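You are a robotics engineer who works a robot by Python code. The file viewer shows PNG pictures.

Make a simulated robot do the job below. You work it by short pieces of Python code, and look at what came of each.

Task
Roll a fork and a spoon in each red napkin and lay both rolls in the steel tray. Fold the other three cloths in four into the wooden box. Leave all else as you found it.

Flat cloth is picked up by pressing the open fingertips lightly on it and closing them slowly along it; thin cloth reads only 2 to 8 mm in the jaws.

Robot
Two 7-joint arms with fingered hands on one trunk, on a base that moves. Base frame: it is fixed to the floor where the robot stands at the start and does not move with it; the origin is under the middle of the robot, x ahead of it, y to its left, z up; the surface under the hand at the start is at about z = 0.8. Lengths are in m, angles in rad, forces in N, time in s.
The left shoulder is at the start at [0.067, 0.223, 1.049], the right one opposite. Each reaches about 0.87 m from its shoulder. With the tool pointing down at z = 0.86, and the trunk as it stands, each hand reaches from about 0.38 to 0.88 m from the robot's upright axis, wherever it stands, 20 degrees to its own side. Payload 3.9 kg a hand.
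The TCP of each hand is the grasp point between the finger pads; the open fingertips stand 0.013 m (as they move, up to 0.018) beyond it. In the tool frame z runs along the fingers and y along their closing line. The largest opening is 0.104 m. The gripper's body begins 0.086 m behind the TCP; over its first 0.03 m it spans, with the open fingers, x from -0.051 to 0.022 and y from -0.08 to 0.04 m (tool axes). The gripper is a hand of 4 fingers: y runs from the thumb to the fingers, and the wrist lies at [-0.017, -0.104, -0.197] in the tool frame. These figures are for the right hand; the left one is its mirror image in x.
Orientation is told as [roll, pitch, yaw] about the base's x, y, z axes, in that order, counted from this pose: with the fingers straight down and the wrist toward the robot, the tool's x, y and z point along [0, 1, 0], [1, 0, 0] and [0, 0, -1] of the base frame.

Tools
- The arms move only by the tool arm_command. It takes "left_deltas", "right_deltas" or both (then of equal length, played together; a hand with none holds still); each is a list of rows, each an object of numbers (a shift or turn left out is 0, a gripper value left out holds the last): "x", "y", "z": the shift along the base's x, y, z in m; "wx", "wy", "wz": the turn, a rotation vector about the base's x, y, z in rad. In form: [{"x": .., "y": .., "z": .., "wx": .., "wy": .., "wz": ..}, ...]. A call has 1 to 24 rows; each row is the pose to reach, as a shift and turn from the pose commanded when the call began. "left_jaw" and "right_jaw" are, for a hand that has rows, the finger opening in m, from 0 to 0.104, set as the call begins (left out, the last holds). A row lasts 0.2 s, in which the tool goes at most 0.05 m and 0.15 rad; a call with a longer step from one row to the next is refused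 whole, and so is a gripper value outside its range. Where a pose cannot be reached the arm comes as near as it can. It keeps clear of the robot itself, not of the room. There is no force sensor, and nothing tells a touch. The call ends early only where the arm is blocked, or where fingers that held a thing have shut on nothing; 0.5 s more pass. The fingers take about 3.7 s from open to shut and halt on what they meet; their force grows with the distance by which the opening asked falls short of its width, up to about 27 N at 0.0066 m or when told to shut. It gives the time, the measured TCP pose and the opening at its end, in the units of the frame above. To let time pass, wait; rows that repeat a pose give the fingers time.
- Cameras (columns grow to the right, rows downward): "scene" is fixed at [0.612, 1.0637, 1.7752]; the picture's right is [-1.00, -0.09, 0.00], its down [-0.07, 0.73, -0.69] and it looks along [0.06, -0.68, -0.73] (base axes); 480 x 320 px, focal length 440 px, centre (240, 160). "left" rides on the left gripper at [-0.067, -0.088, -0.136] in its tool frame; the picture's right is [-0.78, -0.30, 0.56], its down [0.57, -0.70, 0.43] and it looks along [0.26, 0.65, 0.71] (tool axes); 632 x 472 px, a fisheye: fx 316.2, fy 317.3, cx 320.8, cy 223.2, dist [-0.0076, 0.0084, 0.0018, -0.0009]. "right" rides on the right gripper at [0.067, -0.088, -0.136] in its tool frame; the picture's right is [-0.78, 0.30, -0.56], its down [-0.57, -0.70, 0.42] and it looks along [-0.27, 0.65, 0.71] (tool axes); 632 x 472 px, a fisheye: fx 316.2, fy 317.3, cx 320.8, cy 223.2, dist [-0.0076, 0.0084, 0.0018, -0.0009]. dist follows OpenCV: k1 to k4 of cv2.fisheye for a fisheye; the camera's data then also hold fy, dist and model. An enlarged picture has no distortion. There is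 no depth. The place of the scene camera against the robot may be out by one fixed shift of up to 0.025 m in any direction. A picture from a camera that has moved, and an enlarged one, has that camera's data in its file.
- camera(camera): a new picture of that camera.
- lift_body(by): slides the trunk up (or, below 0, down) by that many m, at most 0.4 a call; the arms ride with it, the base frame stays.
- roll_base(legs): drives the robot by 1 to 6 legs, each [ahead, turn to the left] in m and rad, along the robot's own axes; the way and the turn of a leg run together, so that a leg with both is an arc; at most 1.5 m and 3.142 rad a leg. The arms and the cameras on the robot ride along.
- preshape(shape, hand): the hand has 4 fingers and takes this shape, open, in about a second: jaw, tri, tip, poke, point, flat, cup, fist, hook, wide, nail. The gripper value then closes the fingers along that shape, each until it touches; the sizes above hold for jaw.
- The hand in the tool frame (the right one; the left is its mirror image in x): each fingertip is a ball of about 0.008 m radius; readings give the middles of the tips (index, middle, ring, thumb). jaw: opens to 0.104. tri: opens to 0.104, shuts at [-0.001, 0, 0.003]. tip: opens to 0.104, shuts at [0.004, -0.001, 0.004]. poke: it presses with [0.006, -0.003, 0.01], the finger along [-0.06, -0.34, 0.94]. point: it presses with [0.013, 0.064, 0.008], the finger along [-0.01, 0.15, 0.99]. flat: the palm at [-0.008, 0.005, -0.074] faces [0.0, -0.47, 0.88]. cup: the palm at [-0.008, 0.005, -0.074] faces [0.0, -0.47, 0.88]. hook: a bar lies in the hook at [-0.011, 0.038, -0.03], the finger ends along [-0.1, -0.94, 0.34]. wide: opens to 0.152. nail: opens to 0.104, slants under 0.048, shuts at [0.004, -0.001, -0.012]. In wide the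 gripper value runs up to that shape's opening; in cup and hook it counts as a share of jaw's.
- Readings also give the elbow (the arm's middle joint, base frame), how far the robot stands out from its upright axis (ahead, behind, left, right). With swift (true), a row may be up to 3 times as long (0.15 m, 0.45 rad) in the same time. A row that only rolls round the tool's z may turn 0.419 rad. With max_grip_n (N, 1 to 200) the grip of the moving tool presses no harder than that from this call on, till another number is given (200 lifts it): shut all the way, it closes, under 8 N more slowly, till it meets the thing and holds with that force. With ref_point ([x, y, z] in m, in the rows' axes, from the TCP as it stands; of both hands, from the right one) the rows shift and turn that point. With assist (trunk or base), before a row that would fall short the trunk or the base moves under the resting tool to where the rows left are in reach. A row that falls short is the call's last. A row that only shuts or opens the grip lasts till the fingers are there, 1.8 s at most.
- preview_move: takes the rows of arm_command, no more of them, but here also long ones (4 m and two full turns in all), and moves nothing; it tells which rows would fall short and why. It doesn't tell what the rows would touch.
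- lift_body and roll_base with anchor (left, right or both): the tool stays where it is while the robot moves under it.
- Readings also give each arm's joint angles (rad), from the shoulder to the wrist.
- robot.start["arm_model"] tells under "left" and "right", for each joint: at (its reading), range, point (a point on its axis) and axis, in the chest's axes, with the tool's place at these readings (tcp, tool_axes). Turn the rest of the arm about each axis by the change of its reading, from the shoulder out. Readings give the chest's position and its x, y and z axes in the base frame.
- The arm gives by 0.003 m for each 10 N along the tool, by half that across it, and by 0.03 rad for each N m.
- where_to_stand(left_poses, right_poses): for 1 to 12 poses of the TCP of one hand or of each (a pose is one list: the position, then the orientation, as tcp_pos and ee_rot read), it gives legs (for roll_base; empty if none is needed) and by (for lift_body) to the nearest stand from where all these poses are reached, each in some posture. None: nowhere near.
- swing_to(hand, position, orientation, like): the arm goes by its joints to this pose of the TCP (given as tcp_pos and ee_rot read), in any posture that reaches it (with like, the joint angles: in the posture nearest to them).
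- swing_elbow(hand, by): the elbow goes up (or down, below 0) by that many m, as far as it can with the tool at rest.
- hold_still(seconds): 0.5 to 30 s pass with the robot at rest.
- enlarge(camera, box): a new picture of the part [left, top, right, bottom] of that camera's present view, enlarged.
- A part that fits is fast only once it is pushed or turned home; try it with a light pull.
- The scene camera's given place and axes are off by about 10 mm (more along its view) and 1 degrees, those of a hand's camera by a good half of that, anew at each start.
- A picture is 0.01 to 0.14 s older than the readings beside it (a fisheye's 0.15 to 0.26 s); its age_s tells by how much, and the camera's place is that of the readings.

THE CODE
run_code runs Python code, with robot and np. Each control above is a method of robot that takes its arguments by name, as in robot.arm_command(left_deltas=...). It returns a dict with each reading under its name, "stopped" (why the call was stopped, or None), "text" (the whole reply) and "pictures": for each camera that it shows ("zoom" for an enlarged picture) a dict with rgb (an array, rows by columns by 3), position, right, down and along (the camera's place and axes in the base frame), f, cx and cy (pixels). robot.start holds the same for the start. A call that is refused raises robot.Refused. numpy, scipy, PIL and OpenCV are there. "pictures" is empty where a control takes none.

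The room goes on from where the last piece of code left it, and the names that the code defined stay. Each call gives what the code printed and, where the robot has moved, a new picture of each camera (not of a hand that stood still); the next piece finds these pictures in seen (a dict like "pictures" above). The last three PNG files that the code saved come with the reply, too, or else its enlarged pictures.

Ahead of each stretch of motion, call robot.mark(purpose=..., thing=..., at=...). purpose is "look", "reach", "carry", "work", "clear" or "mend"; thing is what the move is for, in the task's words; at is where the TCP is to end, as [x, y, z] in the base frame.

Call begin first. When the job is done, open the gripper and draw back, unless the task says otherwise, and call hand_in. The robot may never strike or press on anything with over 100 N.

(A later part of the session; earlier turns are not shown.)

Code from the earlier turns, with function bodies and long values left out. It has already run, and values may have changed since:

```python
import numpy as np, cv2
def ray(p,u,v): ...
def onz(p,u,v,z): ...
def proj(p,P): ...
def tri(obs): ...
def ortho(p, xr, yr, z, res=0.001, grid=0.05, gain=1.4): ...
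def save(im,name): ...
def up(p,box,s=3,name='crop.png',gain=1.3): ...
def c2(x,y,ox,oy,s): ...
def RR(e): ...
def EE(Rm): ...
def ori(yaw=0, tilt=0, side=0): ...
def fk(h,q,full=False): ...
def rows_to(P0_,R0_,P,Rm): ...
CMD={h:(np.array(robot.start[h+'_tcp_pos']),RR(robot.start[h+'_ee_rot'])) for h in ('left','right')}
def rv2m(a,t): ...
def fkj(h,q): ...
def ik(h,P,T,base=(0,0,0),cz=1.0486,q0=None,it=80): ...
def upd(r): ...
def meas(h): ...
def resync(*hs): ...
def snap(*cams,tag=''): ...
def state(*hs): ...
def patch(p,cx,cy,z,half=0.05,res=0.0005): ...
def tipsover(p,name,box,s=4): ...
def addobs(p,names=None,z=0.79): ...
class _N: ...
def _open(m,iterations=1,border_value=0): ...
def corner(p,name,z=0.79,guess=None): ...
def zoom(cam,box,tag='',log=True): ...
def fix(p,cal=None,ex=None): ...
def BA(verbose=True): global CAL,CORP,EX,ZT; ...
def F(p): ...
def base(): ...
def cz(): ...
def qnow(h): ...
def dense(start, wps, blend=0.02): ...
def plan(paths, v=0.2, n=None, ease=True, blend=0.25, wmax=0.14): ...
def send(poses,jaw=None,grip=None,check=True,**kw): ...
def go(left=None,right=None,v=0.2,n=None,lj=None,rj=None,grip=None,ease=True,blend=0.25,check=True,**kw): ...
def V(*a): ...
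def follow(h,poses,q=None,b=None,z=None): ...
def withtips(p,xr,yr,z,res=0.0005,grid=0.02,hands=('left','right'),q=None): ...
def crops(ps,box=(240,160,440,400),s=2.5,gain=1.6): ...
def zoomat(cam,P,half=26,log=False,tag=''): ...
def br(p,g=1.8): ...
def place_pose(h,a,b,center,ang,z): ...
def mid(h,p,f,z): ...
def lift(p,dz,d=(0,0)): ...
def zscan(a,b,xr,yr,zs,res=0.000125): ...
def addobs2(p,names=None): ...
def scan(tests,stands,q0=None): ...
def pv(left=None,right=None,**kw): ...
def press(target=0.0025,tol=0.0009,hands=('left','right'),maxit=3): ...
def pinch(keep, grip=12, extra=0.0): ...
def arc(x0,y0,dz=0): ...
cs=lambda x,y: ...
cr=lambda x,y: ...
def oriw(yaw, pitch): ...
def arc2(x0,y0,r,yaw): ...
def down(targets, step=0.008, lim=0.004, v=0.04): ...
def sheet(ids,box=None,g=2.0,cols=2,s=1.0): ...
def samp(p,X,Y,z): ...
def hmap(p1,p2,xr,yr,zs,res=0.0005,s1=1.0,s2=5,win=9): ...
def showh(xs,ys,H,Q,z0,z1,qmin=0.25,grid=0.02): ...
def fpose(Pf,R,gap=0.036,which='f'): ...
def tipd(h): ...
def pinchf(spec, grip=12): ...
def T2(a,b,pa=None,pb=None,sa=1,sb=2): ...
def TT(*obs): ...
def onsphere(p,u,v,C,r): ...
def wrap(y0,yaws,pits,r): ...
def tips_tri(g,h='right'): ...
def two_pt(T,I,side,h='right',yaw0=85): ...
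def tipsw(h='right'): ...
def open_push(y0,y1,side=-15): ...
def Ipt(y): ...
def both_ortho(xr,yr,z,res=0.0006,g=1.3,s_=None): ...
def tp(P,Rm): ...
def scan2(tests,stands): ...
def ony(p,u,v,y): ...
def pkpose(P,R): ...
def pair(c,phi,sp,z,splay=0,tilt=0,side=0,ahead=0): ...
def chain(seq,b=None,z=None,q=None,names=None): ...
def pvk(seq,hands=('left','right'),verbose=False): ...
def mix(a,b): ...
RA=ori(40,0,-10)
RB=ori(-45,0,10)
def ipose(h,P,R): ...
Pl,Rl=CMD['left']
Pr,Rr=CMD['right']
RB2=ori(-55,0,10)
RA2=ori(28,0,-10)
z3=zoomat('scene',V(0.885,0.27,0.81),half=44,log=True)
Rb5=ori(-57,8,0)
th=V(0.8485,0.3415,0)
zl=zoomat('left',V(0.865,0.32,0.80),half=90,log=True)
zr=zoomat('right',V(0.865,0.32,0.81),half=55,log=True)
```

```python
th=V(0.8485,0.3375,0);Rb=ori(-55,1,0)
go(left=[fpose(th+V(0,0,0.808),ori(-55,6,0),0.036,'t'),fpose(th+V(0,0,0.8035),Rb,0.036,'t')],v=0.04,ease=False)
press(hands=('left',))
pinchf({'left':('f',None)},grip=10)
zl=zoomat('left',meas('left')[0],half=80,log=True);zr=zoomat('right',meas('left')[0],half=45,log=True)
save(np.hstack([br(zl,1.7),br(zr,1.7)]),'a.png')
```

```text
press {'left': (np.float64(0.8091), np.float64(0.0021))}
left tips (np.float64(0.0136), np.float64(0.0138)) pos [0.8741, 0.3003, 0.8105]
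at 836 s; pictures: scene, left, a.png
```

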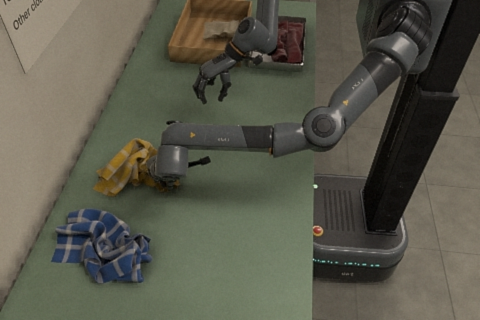

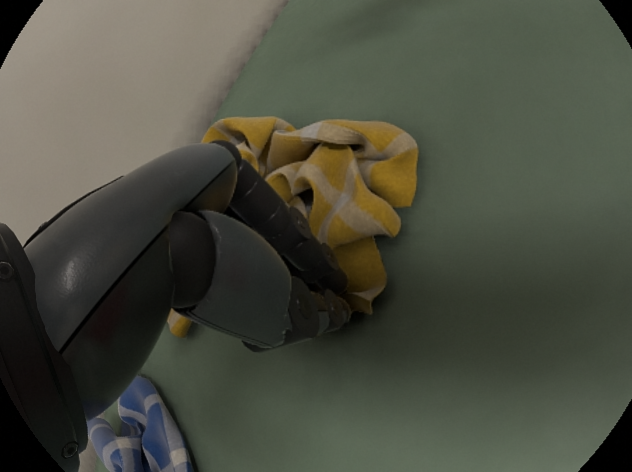

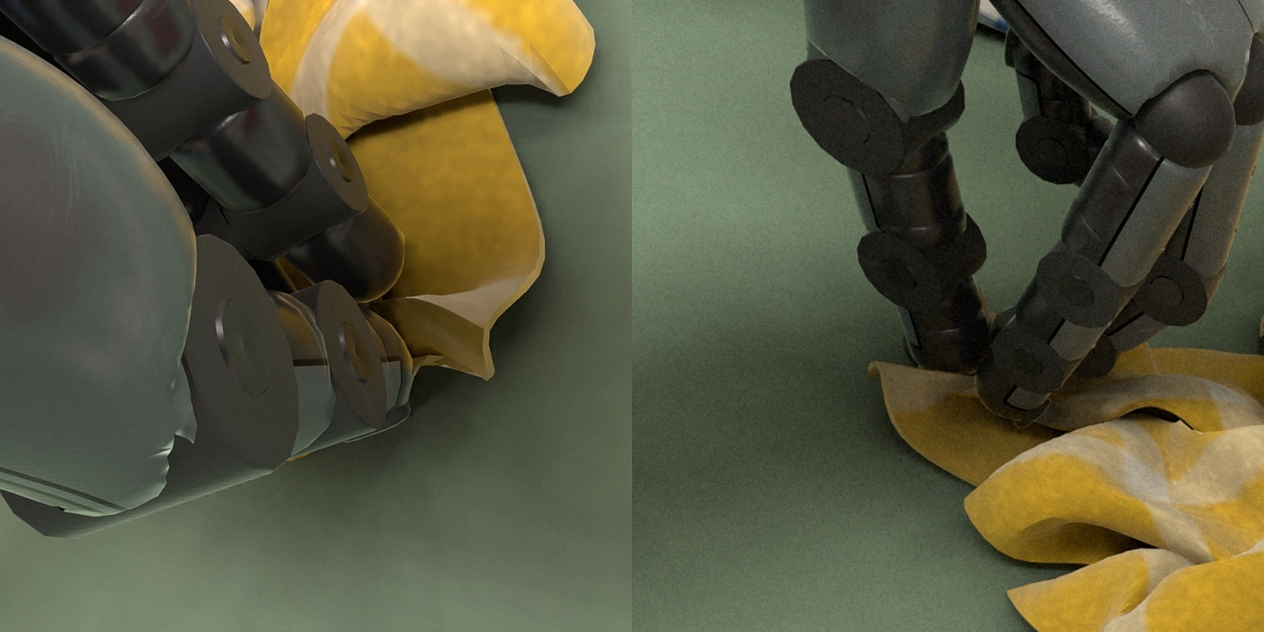

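```python
robot.mark(purpose='carry',thing='yellow checked cloth, lifted by one corner to hang open',at=[0.80,0.17,1.24])
P,R=CMD['left']
pv(left=[(P+V(0,0,0.05),R),(V(0.86,0.26,1.05),ori(-50,10,0)),(V(0.80,0.17,1.24),ori(-45,20,0))])
go(left=[(P+V(0,0,0.045),R)],v=0.08,grip=18,lj=0)
print(tipd('left'))
if tipd('left')[0]>0.0115:
    go(left=[(V(0.86,0.26,1.05),ori(-50,10,0)),(V(0.80,0.17,1.24),ori(-45,20,0))],v=0.2)
print(tipd('left'));state('left')
s=snap('left','right','scene',tag='yellow hang')
z3=zoomat('scene',V(0.82,0.19,1.0),half=110,log=True)
save(cv2.resize(br(z3,1.4),None,fx=2,fy=2,interpolation=cv2.INTER_CUBIC),'c.png')
```

```text
13 every row is in reach
(np.float64(0.0117), np.float64(0.0093))
(np.float64(0.0098), np.float64(0.0066))
t 839.8 stopped None base [0.2308, -0.0774, 0.007] chest z 1.2107
left pos [0.7999, 0.1695, 1.2403] err [-0.0001 -0.0005  0.0003] rot [0.007, -0.349, -0.787] gap 0.0 q [0.642, 1.306, 0.014, 1.972, 1.735, -1.222, -0.07] elb [0.427, 0.4061, 1.1861]
   tips [[-0.0071, 0.0056, 0.0043], [0.0112, 0.0024, 0.0034], [0.0302, -0.0062, -0.0593], [-0.0008, -0.0042, 0.0016]]
at 840 s; pictures: scene, left, c.png
```

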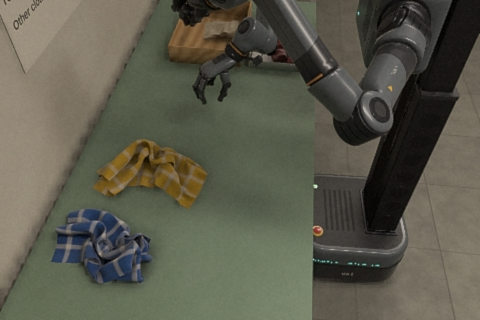

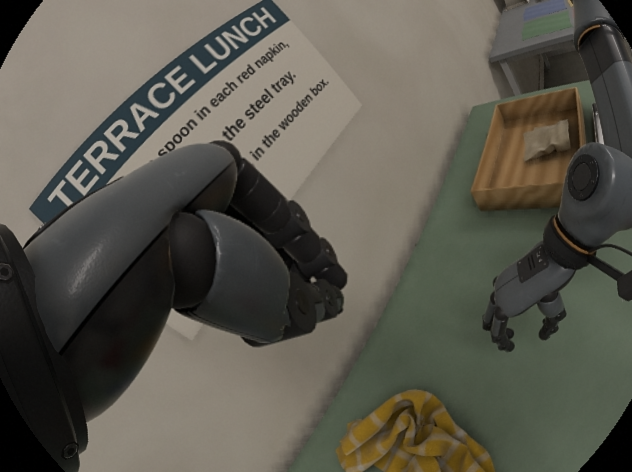

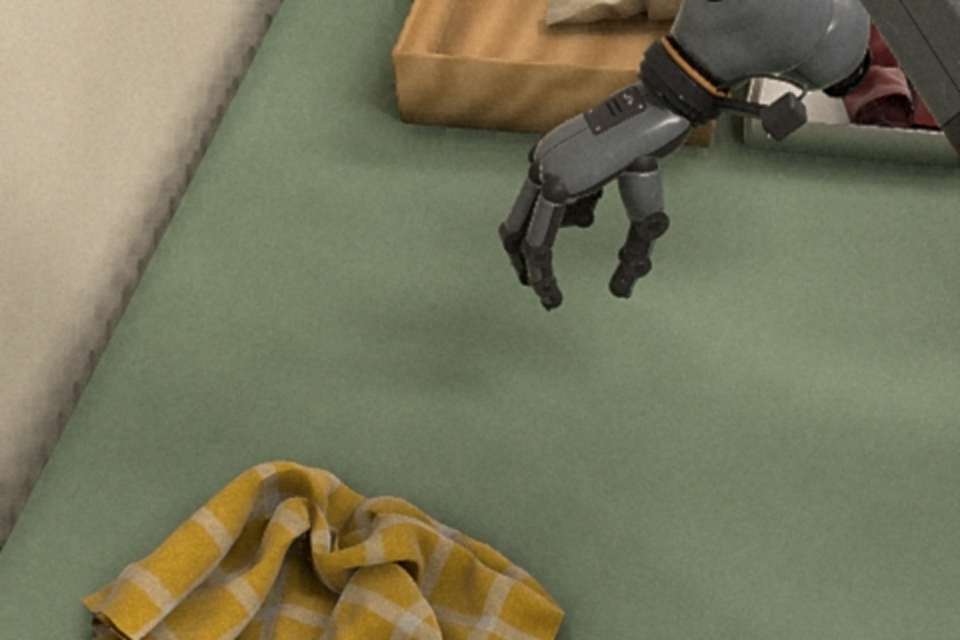

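```python
zs=zoomat('scene',V(0.93,0.26,0.81),half=68,log=True,tag='yellow2')
save(cv2.resize(br(zs,1.4),None,fx=2.6,fy=2.6,interpolation=cv2.INTER_CUBIC),'a.png')
zr=zoomat('right',V(0.87,0.27,0.81),half=100,log=True)
save(cv2.resize(br(zr,1.7),None,fx=1.6,fy=1.6,interpolation=cv2.INTER_CUBIC),'b.png')
save(ortho(fix(zs),(0.74,1.12),(0.10,0.42),0.80,res=0.0004,grid=0.02),'c.png')
```

```text
at 840 s; pictures: a.png, b.png, c.png
```

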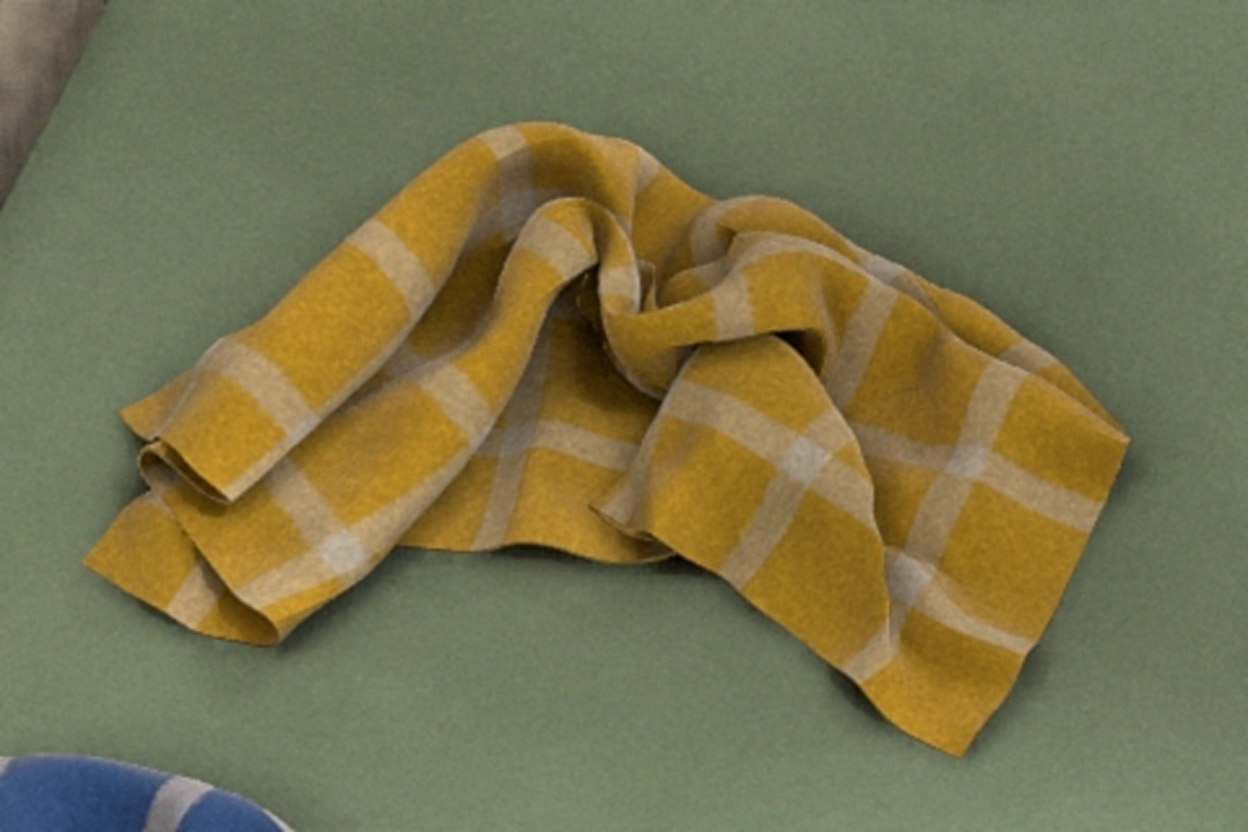

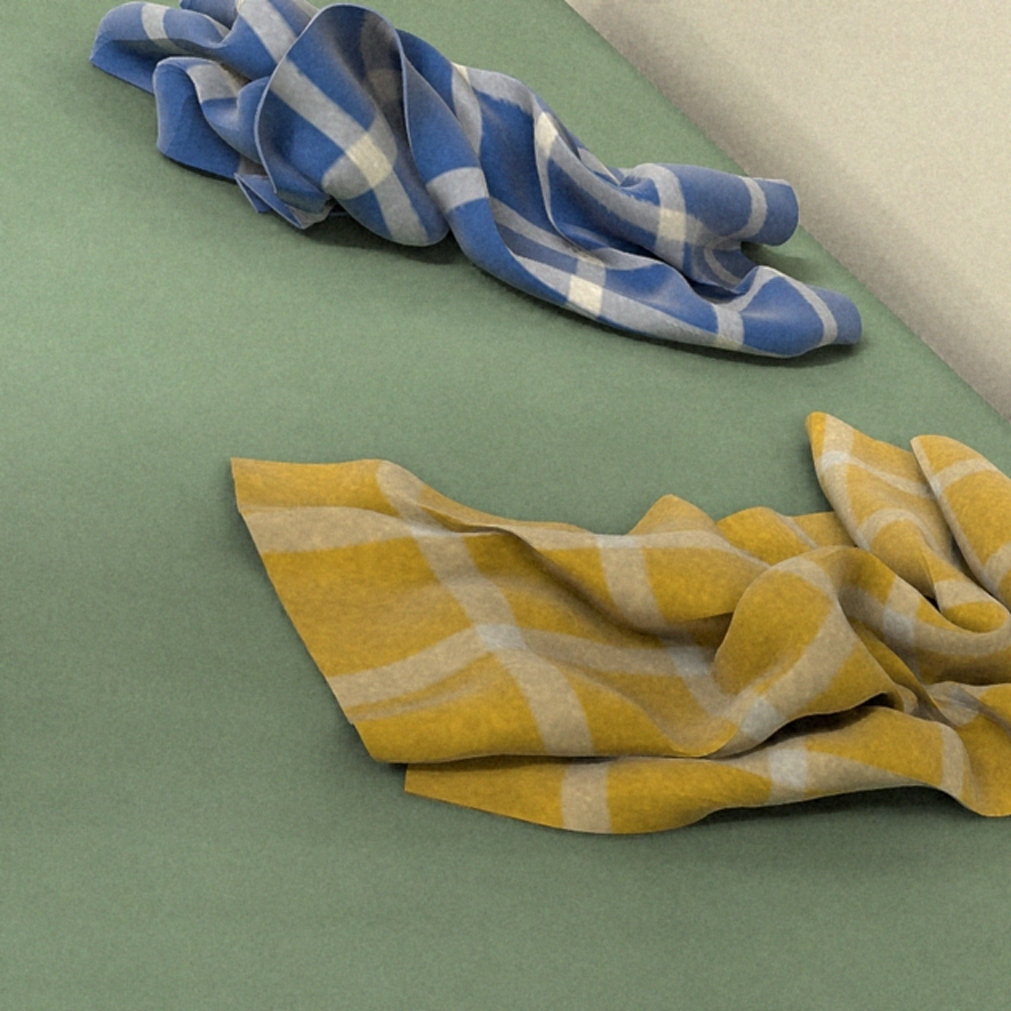

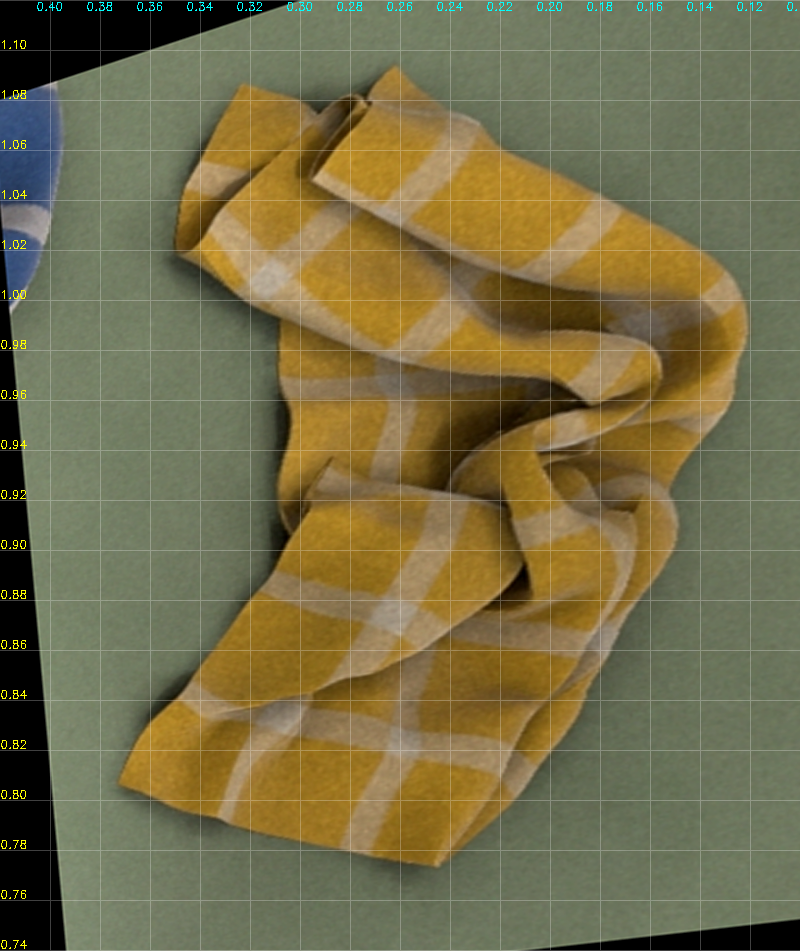

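```python
print('B',TT((zs,962/2.6,756/2.6),(zr,231/1.6,458/1.6)))
print('fold',TT((zs,1129/2.6,440/2.6),(zr,377/1.6,761/1.6)))
print('A stripe',TT((zs,1045/2.6,350/2.6),(zr,563/1.6,829/1.6)))
for z in (0.798,0.805,0.81): print(onz(fix(zr),405/1.6,790/1.6,z).round(4),onz(fix(zr),563/1.6,829/1.6,z).round(4),onz(fix(zr),407/1.6,765/1.6,z).round(4))
za=zoomat('right',V(0.79,0.24,0.81),half=40,log=True);zb=zoomat('scene',V(0.79,0.25,0.81),half=22,log=True)
save(np.hstack([br(za,1.7),cv2.resize(br(zb,1.5),(948,632))]),'a.png')
Rp=ori(45,16,0)
pv(left=[(V(0.81,0.30,0.95),ori(-70,5,0)),(V(0.815,0.327,0.807),ori(-78,0,0))],right=[pkpose((0.785,0.23,0.85),Rp),pkpose((0.79,0.24,0.805),Rp)])
```

```text
B (array([0.807 , 0.371 , 0.7981]), [0.0008, 0.0008])
fold (array([0.7736, 0.248 , 0.803 ]), [0.0009, 0.0009])
A stripe (array([0.8034, 0.2108, 0.7995]), [0.0021, 0.0021])
[0.777  0.2404 0.798 ] [0.8019 0.2118 0.798 ] [0.7821 0.2478 0.798 ]
[0.7738 0.2354 0.805 ] [0.7979 0.2075 0.805 ] [0.7787 0.2425 0.805 ]
[0.7714 0.2318 0.81  ] [0.7951 0.2044 0.81  ] [0.7762 0.2388 0.81  ]
13 every row is in reach
at 840 s; pictures: scene, a.png
```

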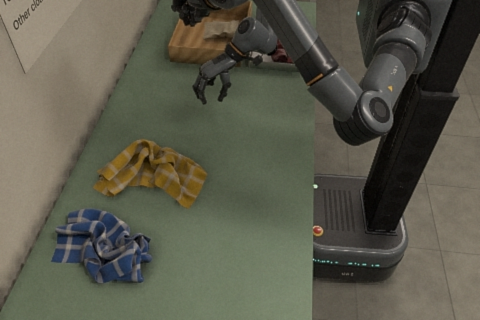

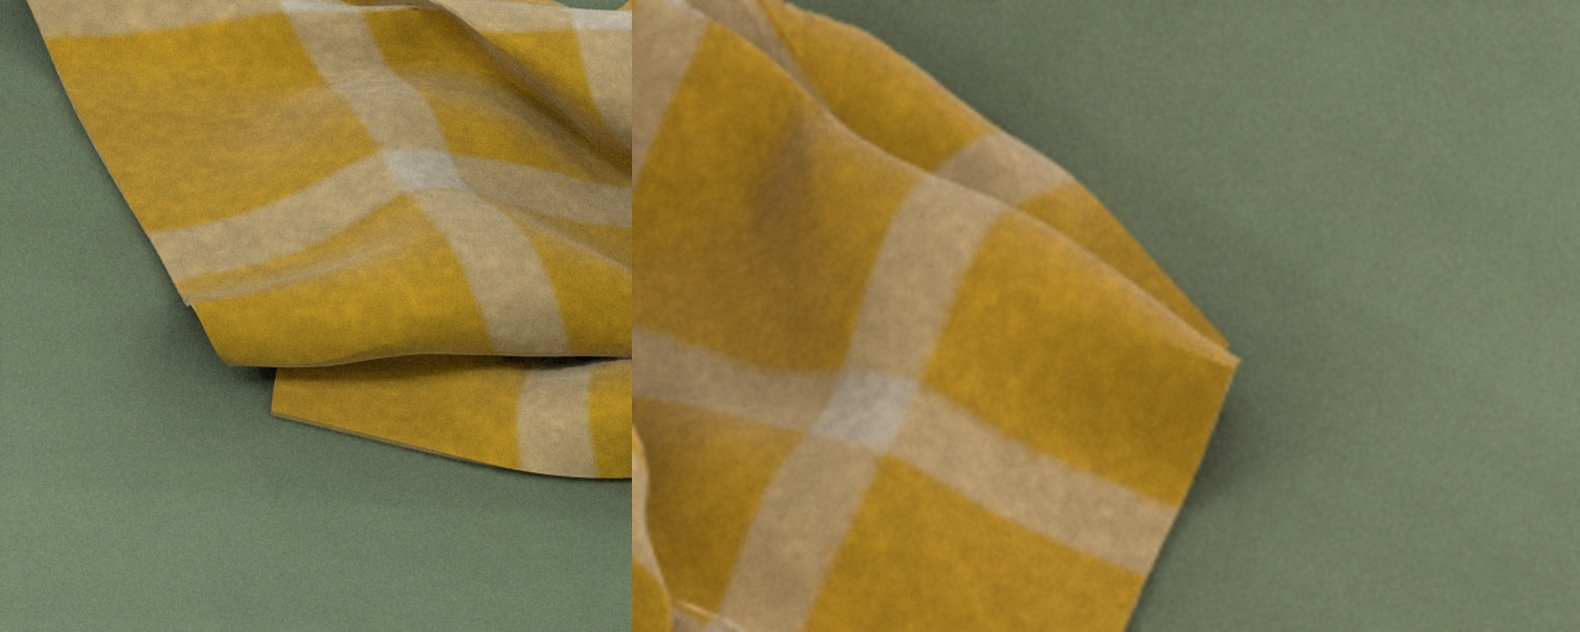

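```python
robot.mark(purpose='mend',thing='corner of the yellow checked cloth (first pinch slipped)',at=[0.816,0.328,0.807])
th=V(0.8095,0.361,0);Rb=ori(-78,0,0)
go(left=[(V(0.81,0.30,0.95),ori(-70,5,0)),fpose(th+V(0,0,0.85),ori(-78,4,0),0.052,'t'),fpose(th+V(0,0,0.822),ori(-78,4,0),0.052,'t')],lj=0.052,v=[0.23,0.15,0.08],grip=10)
state('left')
zl=zoomat('left',V(0.815,0.335,0.80),half=100,log=True);zr=zoomat('right',V(0.815,0.335,0.81),half=55,log=True)
save(np.hstack([br(zl,1.7),br(zr,1.7)]),'a.png')
save(br({'rgb':np.hstack([withtips(z,(0.76,0.88),(0.27,0.39),0.799,res=0.0002,q=fix(z)) for z in (zl,zr)])},1.2),'b.png')
```

```text
t 842.8 stopped None base [0.2308, -0.0774, 0.007] chest z 1.2102
left pos [0.8168, 0.3276, 0.8272] err [ 0.0003 -0.0004 -0.0002] rot [0.0, -0.072, -1.361] gap 0.052 q [0.625, 0.869, -0.316, 0.953, 1.656, -1.494, -1.513] elb [0.4791, 0.3379, 1.0811]
   tips [[-0.0088, 0.0336, 0.005], [0.0115, 0.0336, 0.0041], [0.0302, -0.007, -0.0538], [0.0, -0.0353, 0.0029]]
at 843 s; pictures: scene, left, a.png, b.png
```

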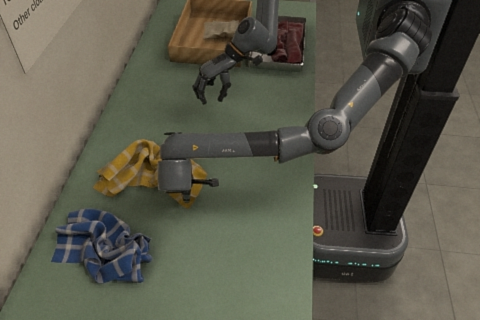

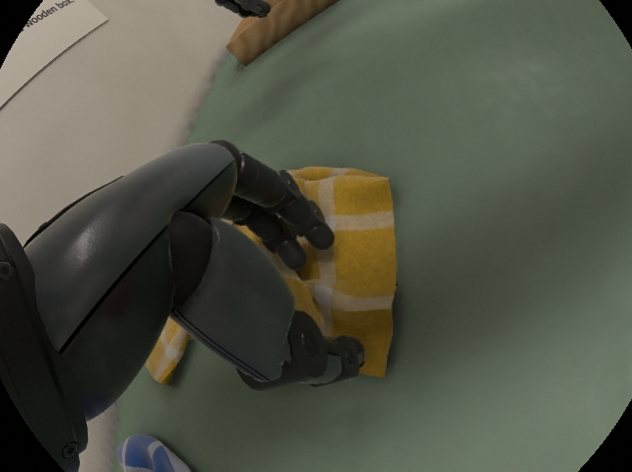

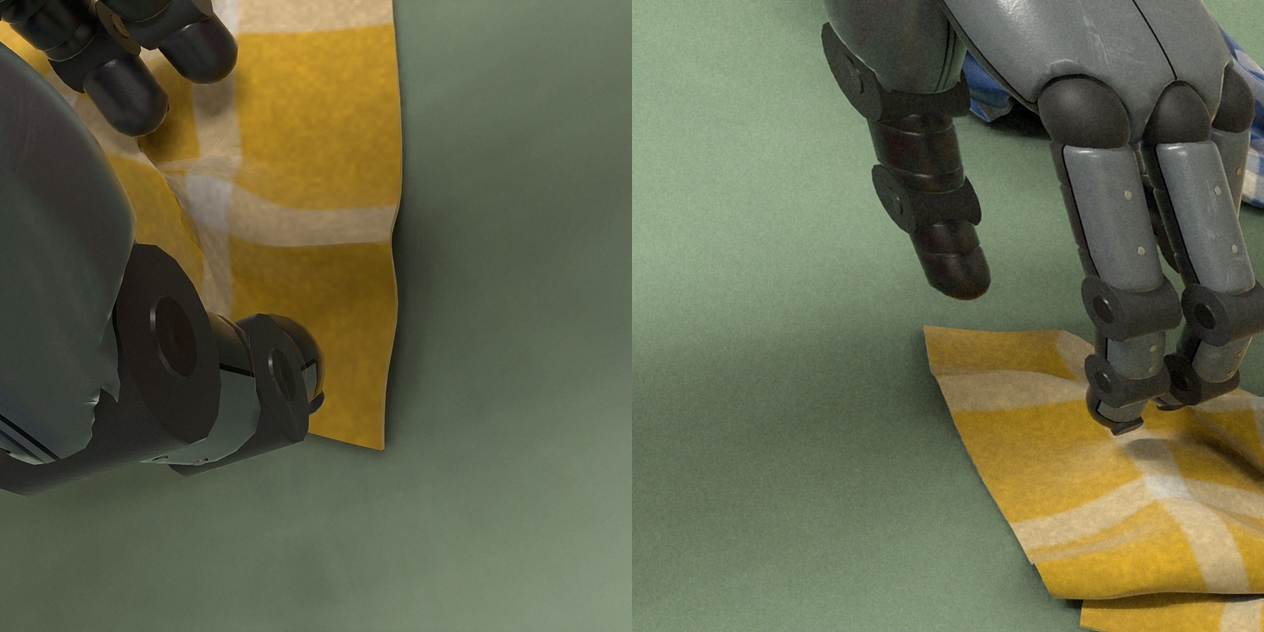

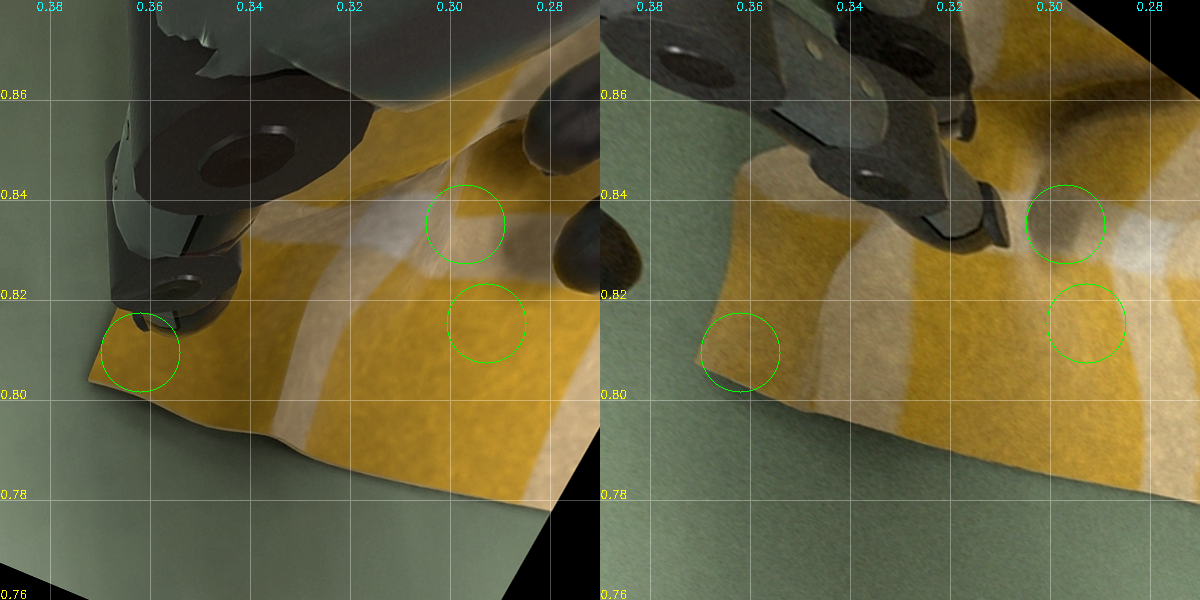

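```python
th=V(0.809,0.362,0);Rb=ori(-93,0,0)
go(left=[fpose(th+V(0,0,0.812),ori(-92,2,0),0.052,'t'),fpose(th+V(0,0,0.8035),Rb,0.052,'t')],v=0.05)
press(hands=('left',));print(tipsw('left'))
pinchf({'left':('f',None)},grip=10)
zl=zoomat('left',meas('left')[0],half=80,log=True);zr=zoomat('right',meas('left')[0],half=45,log=True)
save(np.hstack([br(zl,1.7),br(zr,1.7)]),'a.png')
z3=zoomat('scene',V(0.81,0.31,0.81),half=24,log=True)
save(cv2.resize(br(z3,1.6),None,fx=1.5,fy=1.5,interpolation=cv2.INTER_CUBIC),'c.png')
```

```text
press {'left': (np.float64(0.8093), np.float64(0.0028))}
{'index': array([0.7964, 0.2924, 0.8051]), 'middle': array([0.8174, 0.2918, 0.8052]), 'ring': array([0.838 , 0.3322, 0.8632]), 'thumb': array([0.8096, 0.3617, 0.8062])}
left tips (np.float64(0.0183), np.float64(0.015)) pos [0.8061, 0.3018, 0.8099]
at 847 s; pictures: scene, left, a.png, c.png
```

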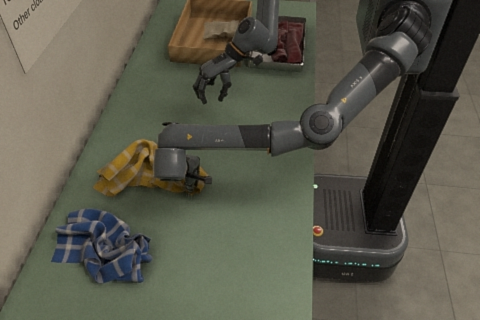

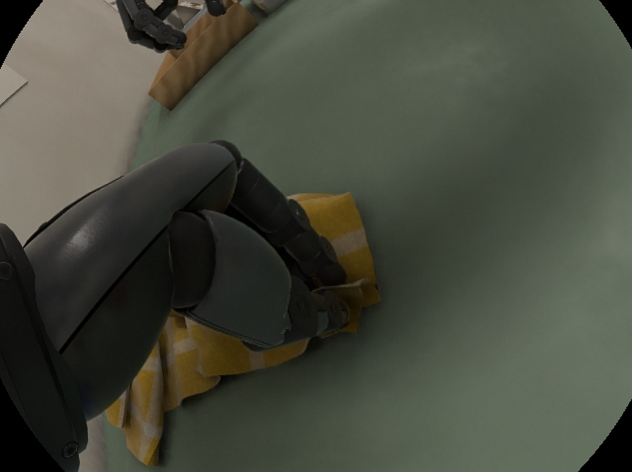

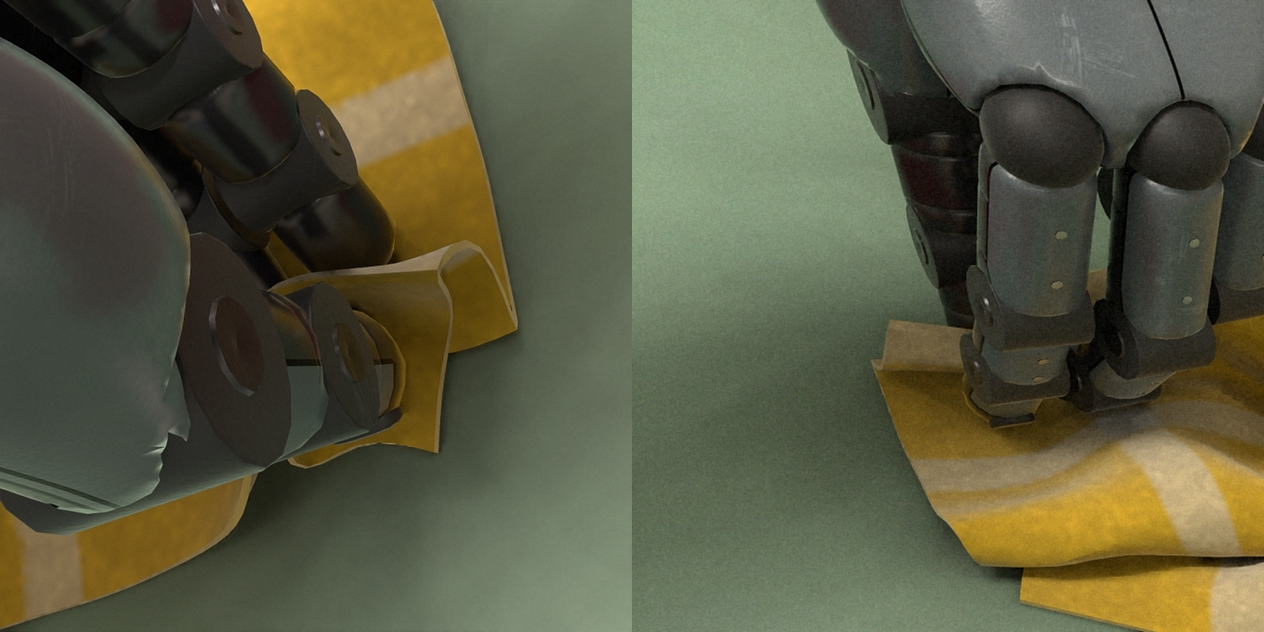

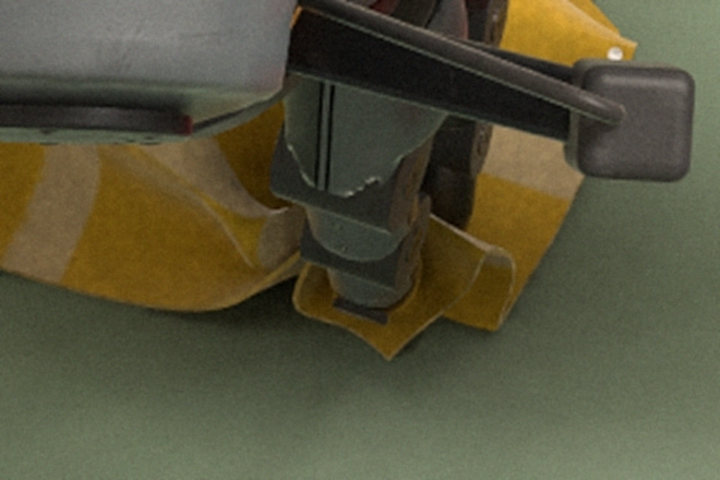

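```python
robot.mark(purpose='work',thing='open the near edge of the yellow checked cloth',at=[0.77,0.385,0.915])
P,R=CMD['left']
go(left=[(P+V(0,0.005,0.035),R),(V(0.77,0.385,0.915),ori(-75,0,0))],v=0.12,grip=12,lj=0)
print(tipd('left'));state('left')
s=snap('left','right',tag='yellow peel')
zl=zoomat('left',V(0.79,0.29,0.82),half=130,log=True);zr=zoomat('right',V(0.79,0.29,0.83),half=100,log=True)
save(np.hstack([br(zl,1.7),br(zr,1.7)]),'a.png')
save(both_ortho((0.72,0.92),(0.14,0.42),0.799,res=0.0004,g=1.2),'b.png')
```

```text
(np.float64(0.0162), np.float64(0.0143))
t 848.8 stopped None base [0.2308, -0.0774, 0.007] chest z 1.2099
left pos [0.7699, 0.3846, 0.9156] err [-0.0001 -0.0004  0.0006] rot [0.002, 0.0, -1.309] gap 0.0 q [0.445, 1.126, -0.178, 1.278, 1.758, -1.566, -1.332] elb [0.42, 0.3911, 1.113]
   tips [[-0.0068, 0.0047, 0.0038], [0.0114, 0.0028, 0.0057], [0.0296, -0.0055, -0.065], [0.0016, -0.0115, 0.0041]]
at 849 s; pictures: scene, left, a.png, b.png
```

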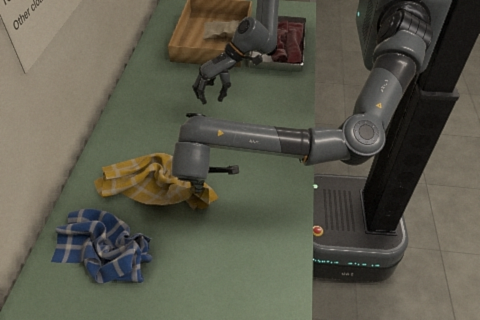

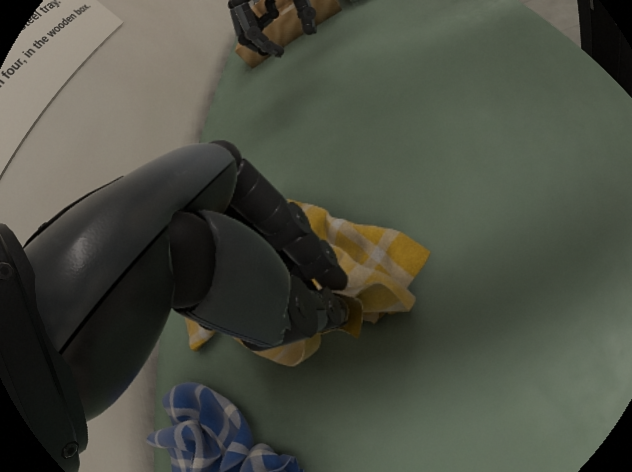

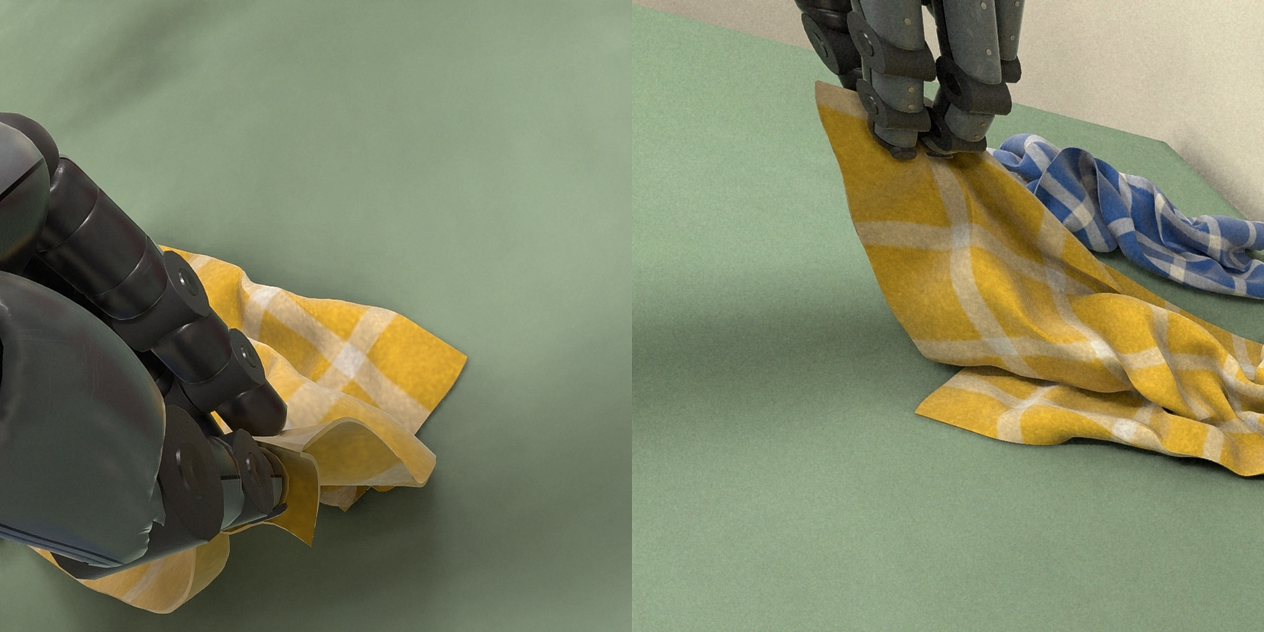

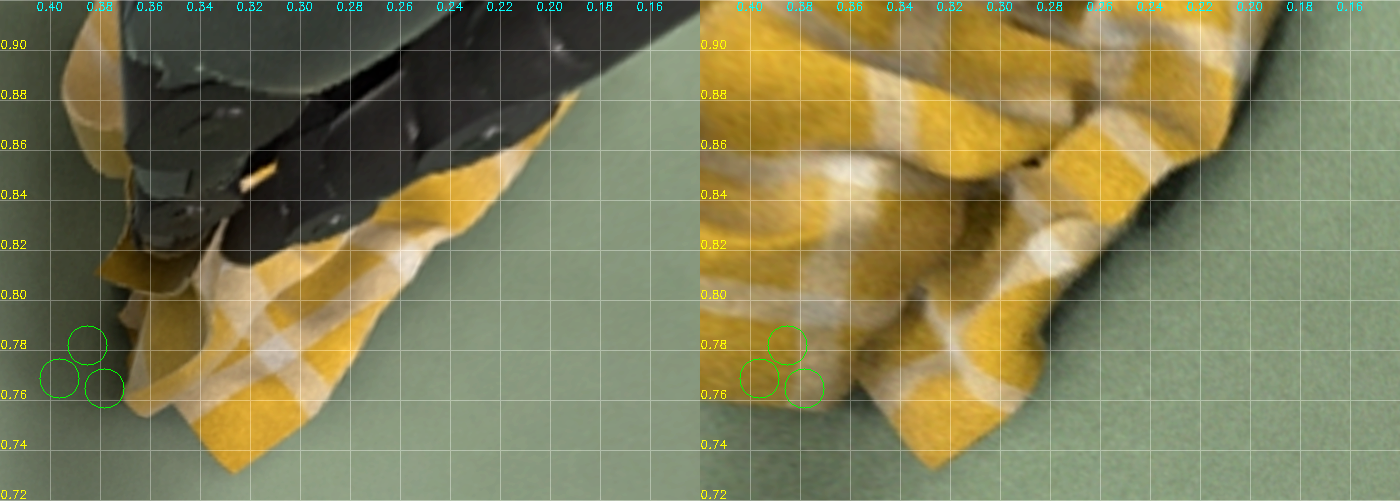

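```python
robot.mark(purpose='carry',thing='yellow checked cloth, lifted by one corner to hang open',at=[0.76,0.15,1.22])
go(left=[(V(0.775,0.33,1.04),ori(-68,4,0))],v=0.15)
print(tipd('left'))
go(left=[(V(0.76,0.15,1.22),ori(-55,12,0))],right=[(V(0.75,-0.01,0.94),ori(15,5,25))],v=0.17)
print(tipd('left'));state('left','right')
s=snap('left','right','scene',tag='yellow hang')
z3=zoomat('scene',V(0.77,0.15,0.98),half=90,log=True)
save(cv2.resize(br(z3,1.4),None,fx=2,fy=2,interpolation=cv2.INTER_CUBIC),'c.png')
```

```text
(np.float64(0.0148), np.float64(0.0143))
(np.float64(0.0148), np.float64(0.0143))
t 852.8 stopped None base [0.2308, -0.0774, 0.007] chest z 1.2103
left pos [0.7599, 0.1497, 1.2198] err [-0.0001 -0.0003 -0.0002] rot [0.001, -0.213, -0.965] gap 0.0 q [0.679, 1.353, -0.031, 2.007, 1.895, -1.33, -0.168] elb [0.4248, 0.408, 1.1999]
   tips [[-0.0068, 0.0047, 0.0038], [0.0106, 0.0042, 0.0048], [0.0296, -0.0055, -0.065], [0.0011, -0.0101, 0.0038]]
right pos [0.7502, -0.0108, 0.9398] err [ 0.0002 -0.0008 -0.0002] rot [0.436, -0.088, 0.263] gap 0.0328 q [1.218, 0.918, -1.581, 2.082, 0.4, -0.731, 1.847] elb [0.56, -0.462, 1.182]
   tips [[0.0088, 0.0242, 0.0037], [-0.0106, 0.0252, 0.0045], [-0.0302, -0.0077, -0.0534], [0.0002, -0.0268, 0.0032]]
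at 853 s; pictures: scene, right, left, c.png
```

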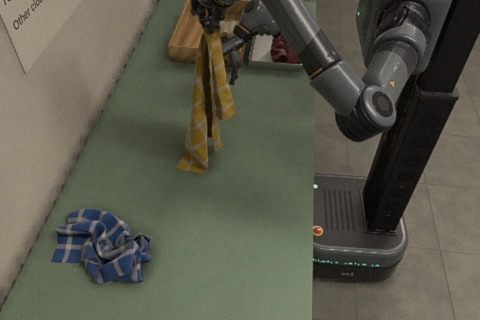

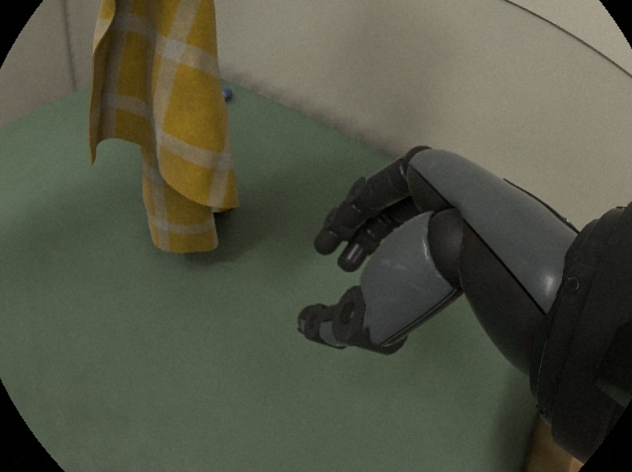

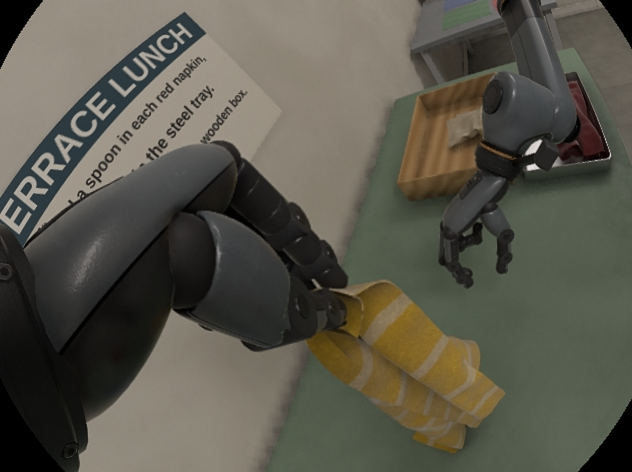

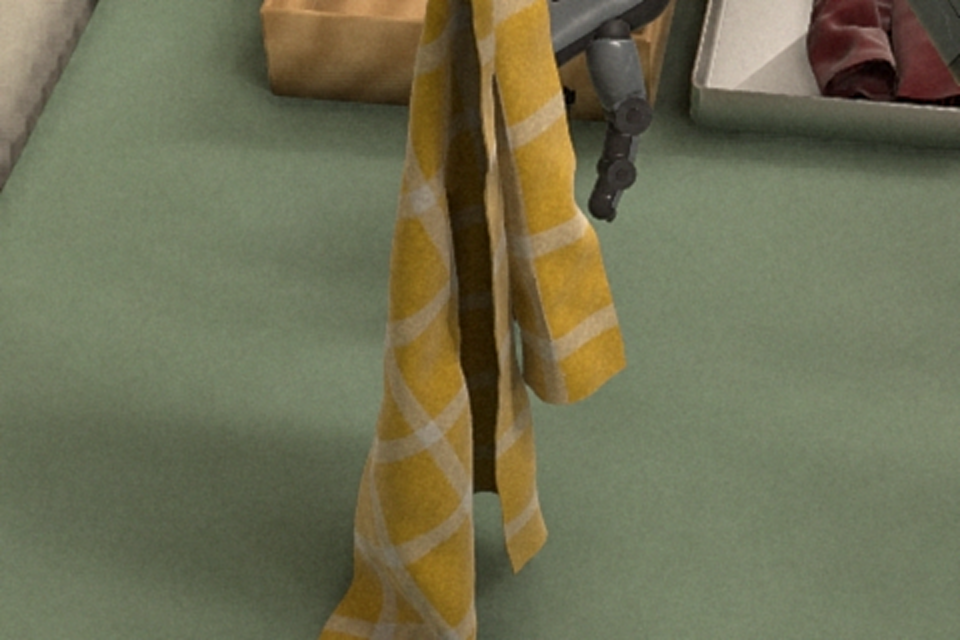

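```python
zr=zoom('right',[60,60,270,270],tag='yA');zs=zoom('scene',[190,70,262,150],tag='yA');zl=zoom('left',[400,330,540,470],tag='yA')
save(np.hstack([br(zr,1.8),br(zl,1.6)]),'a.png');save(cv2.resize(br(zs,1.6),None,fx=2,fy=2,interpolation=cv2.INTER_CUBIC),'b.png')
print(zs['rgb'].shape,zr['rgb'].shape)
print(TT((z3,625/2,365/2),(s['right'],92,163)),TT((z3,517/2,573/2),(s['right'],185,253)))
```

```text
(320, 480, 3) (632, 632, 3)
(array([0.7005, 0.1563, 0.9642]), [0.0032, 0.0032]) (array([0.7639, 0.1558, 0.8054]), [0.0057, 0.0057])
at 856 s; pictures: a.png, b.png
```

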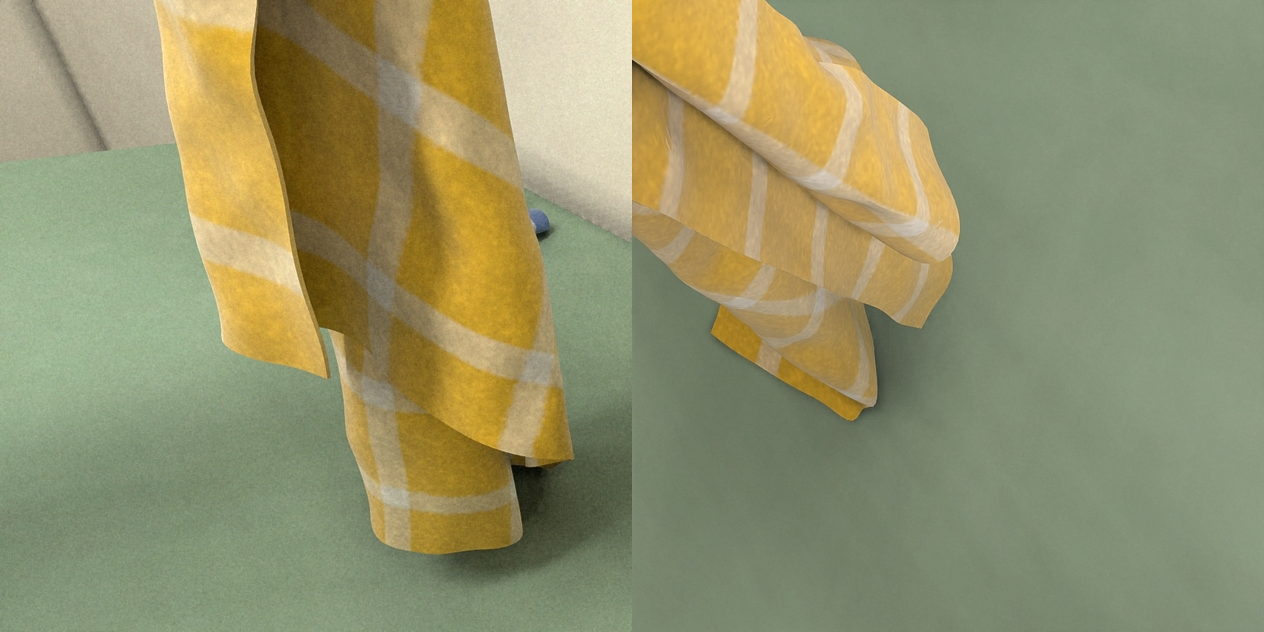

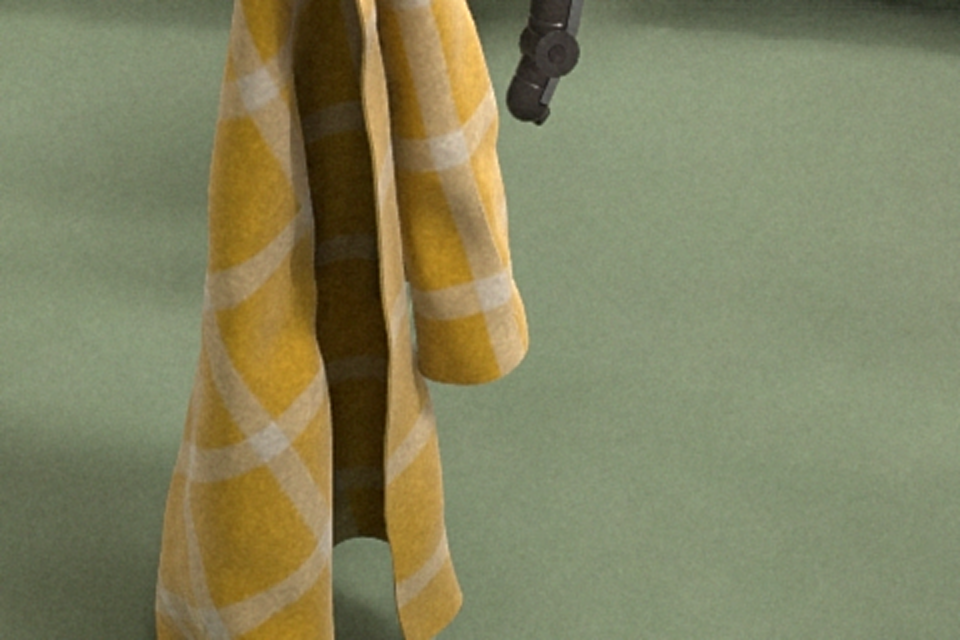

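```python
s=snap('left','right','scene',tag='yellow hang2')
zr=zoom('right',[60,60,270,270],tag='yA');zs=zoom('scene',[180,40,276,160],tag='yA');zl=zoom('left',[400,330,540,470],tag='yA')
save(np.hstack([br(zr,1.8),br(zl,1.6)]),'a.png');save(cv2.resize(br(zs,1.6),None,fx=2,fy=2,interpolation=cv2.INTER_CUBIC),'b.png')
save(np.hstack([br(s['left'],1.4),br(s['right'],1.4)]),'c.png')
print(zs['rgb'].shape,zr['rgb'].shape)
```

```text
(320, 480, 3) (632, 632, 3)
at 857 s; pictures: a.png, b.png, c.png
```

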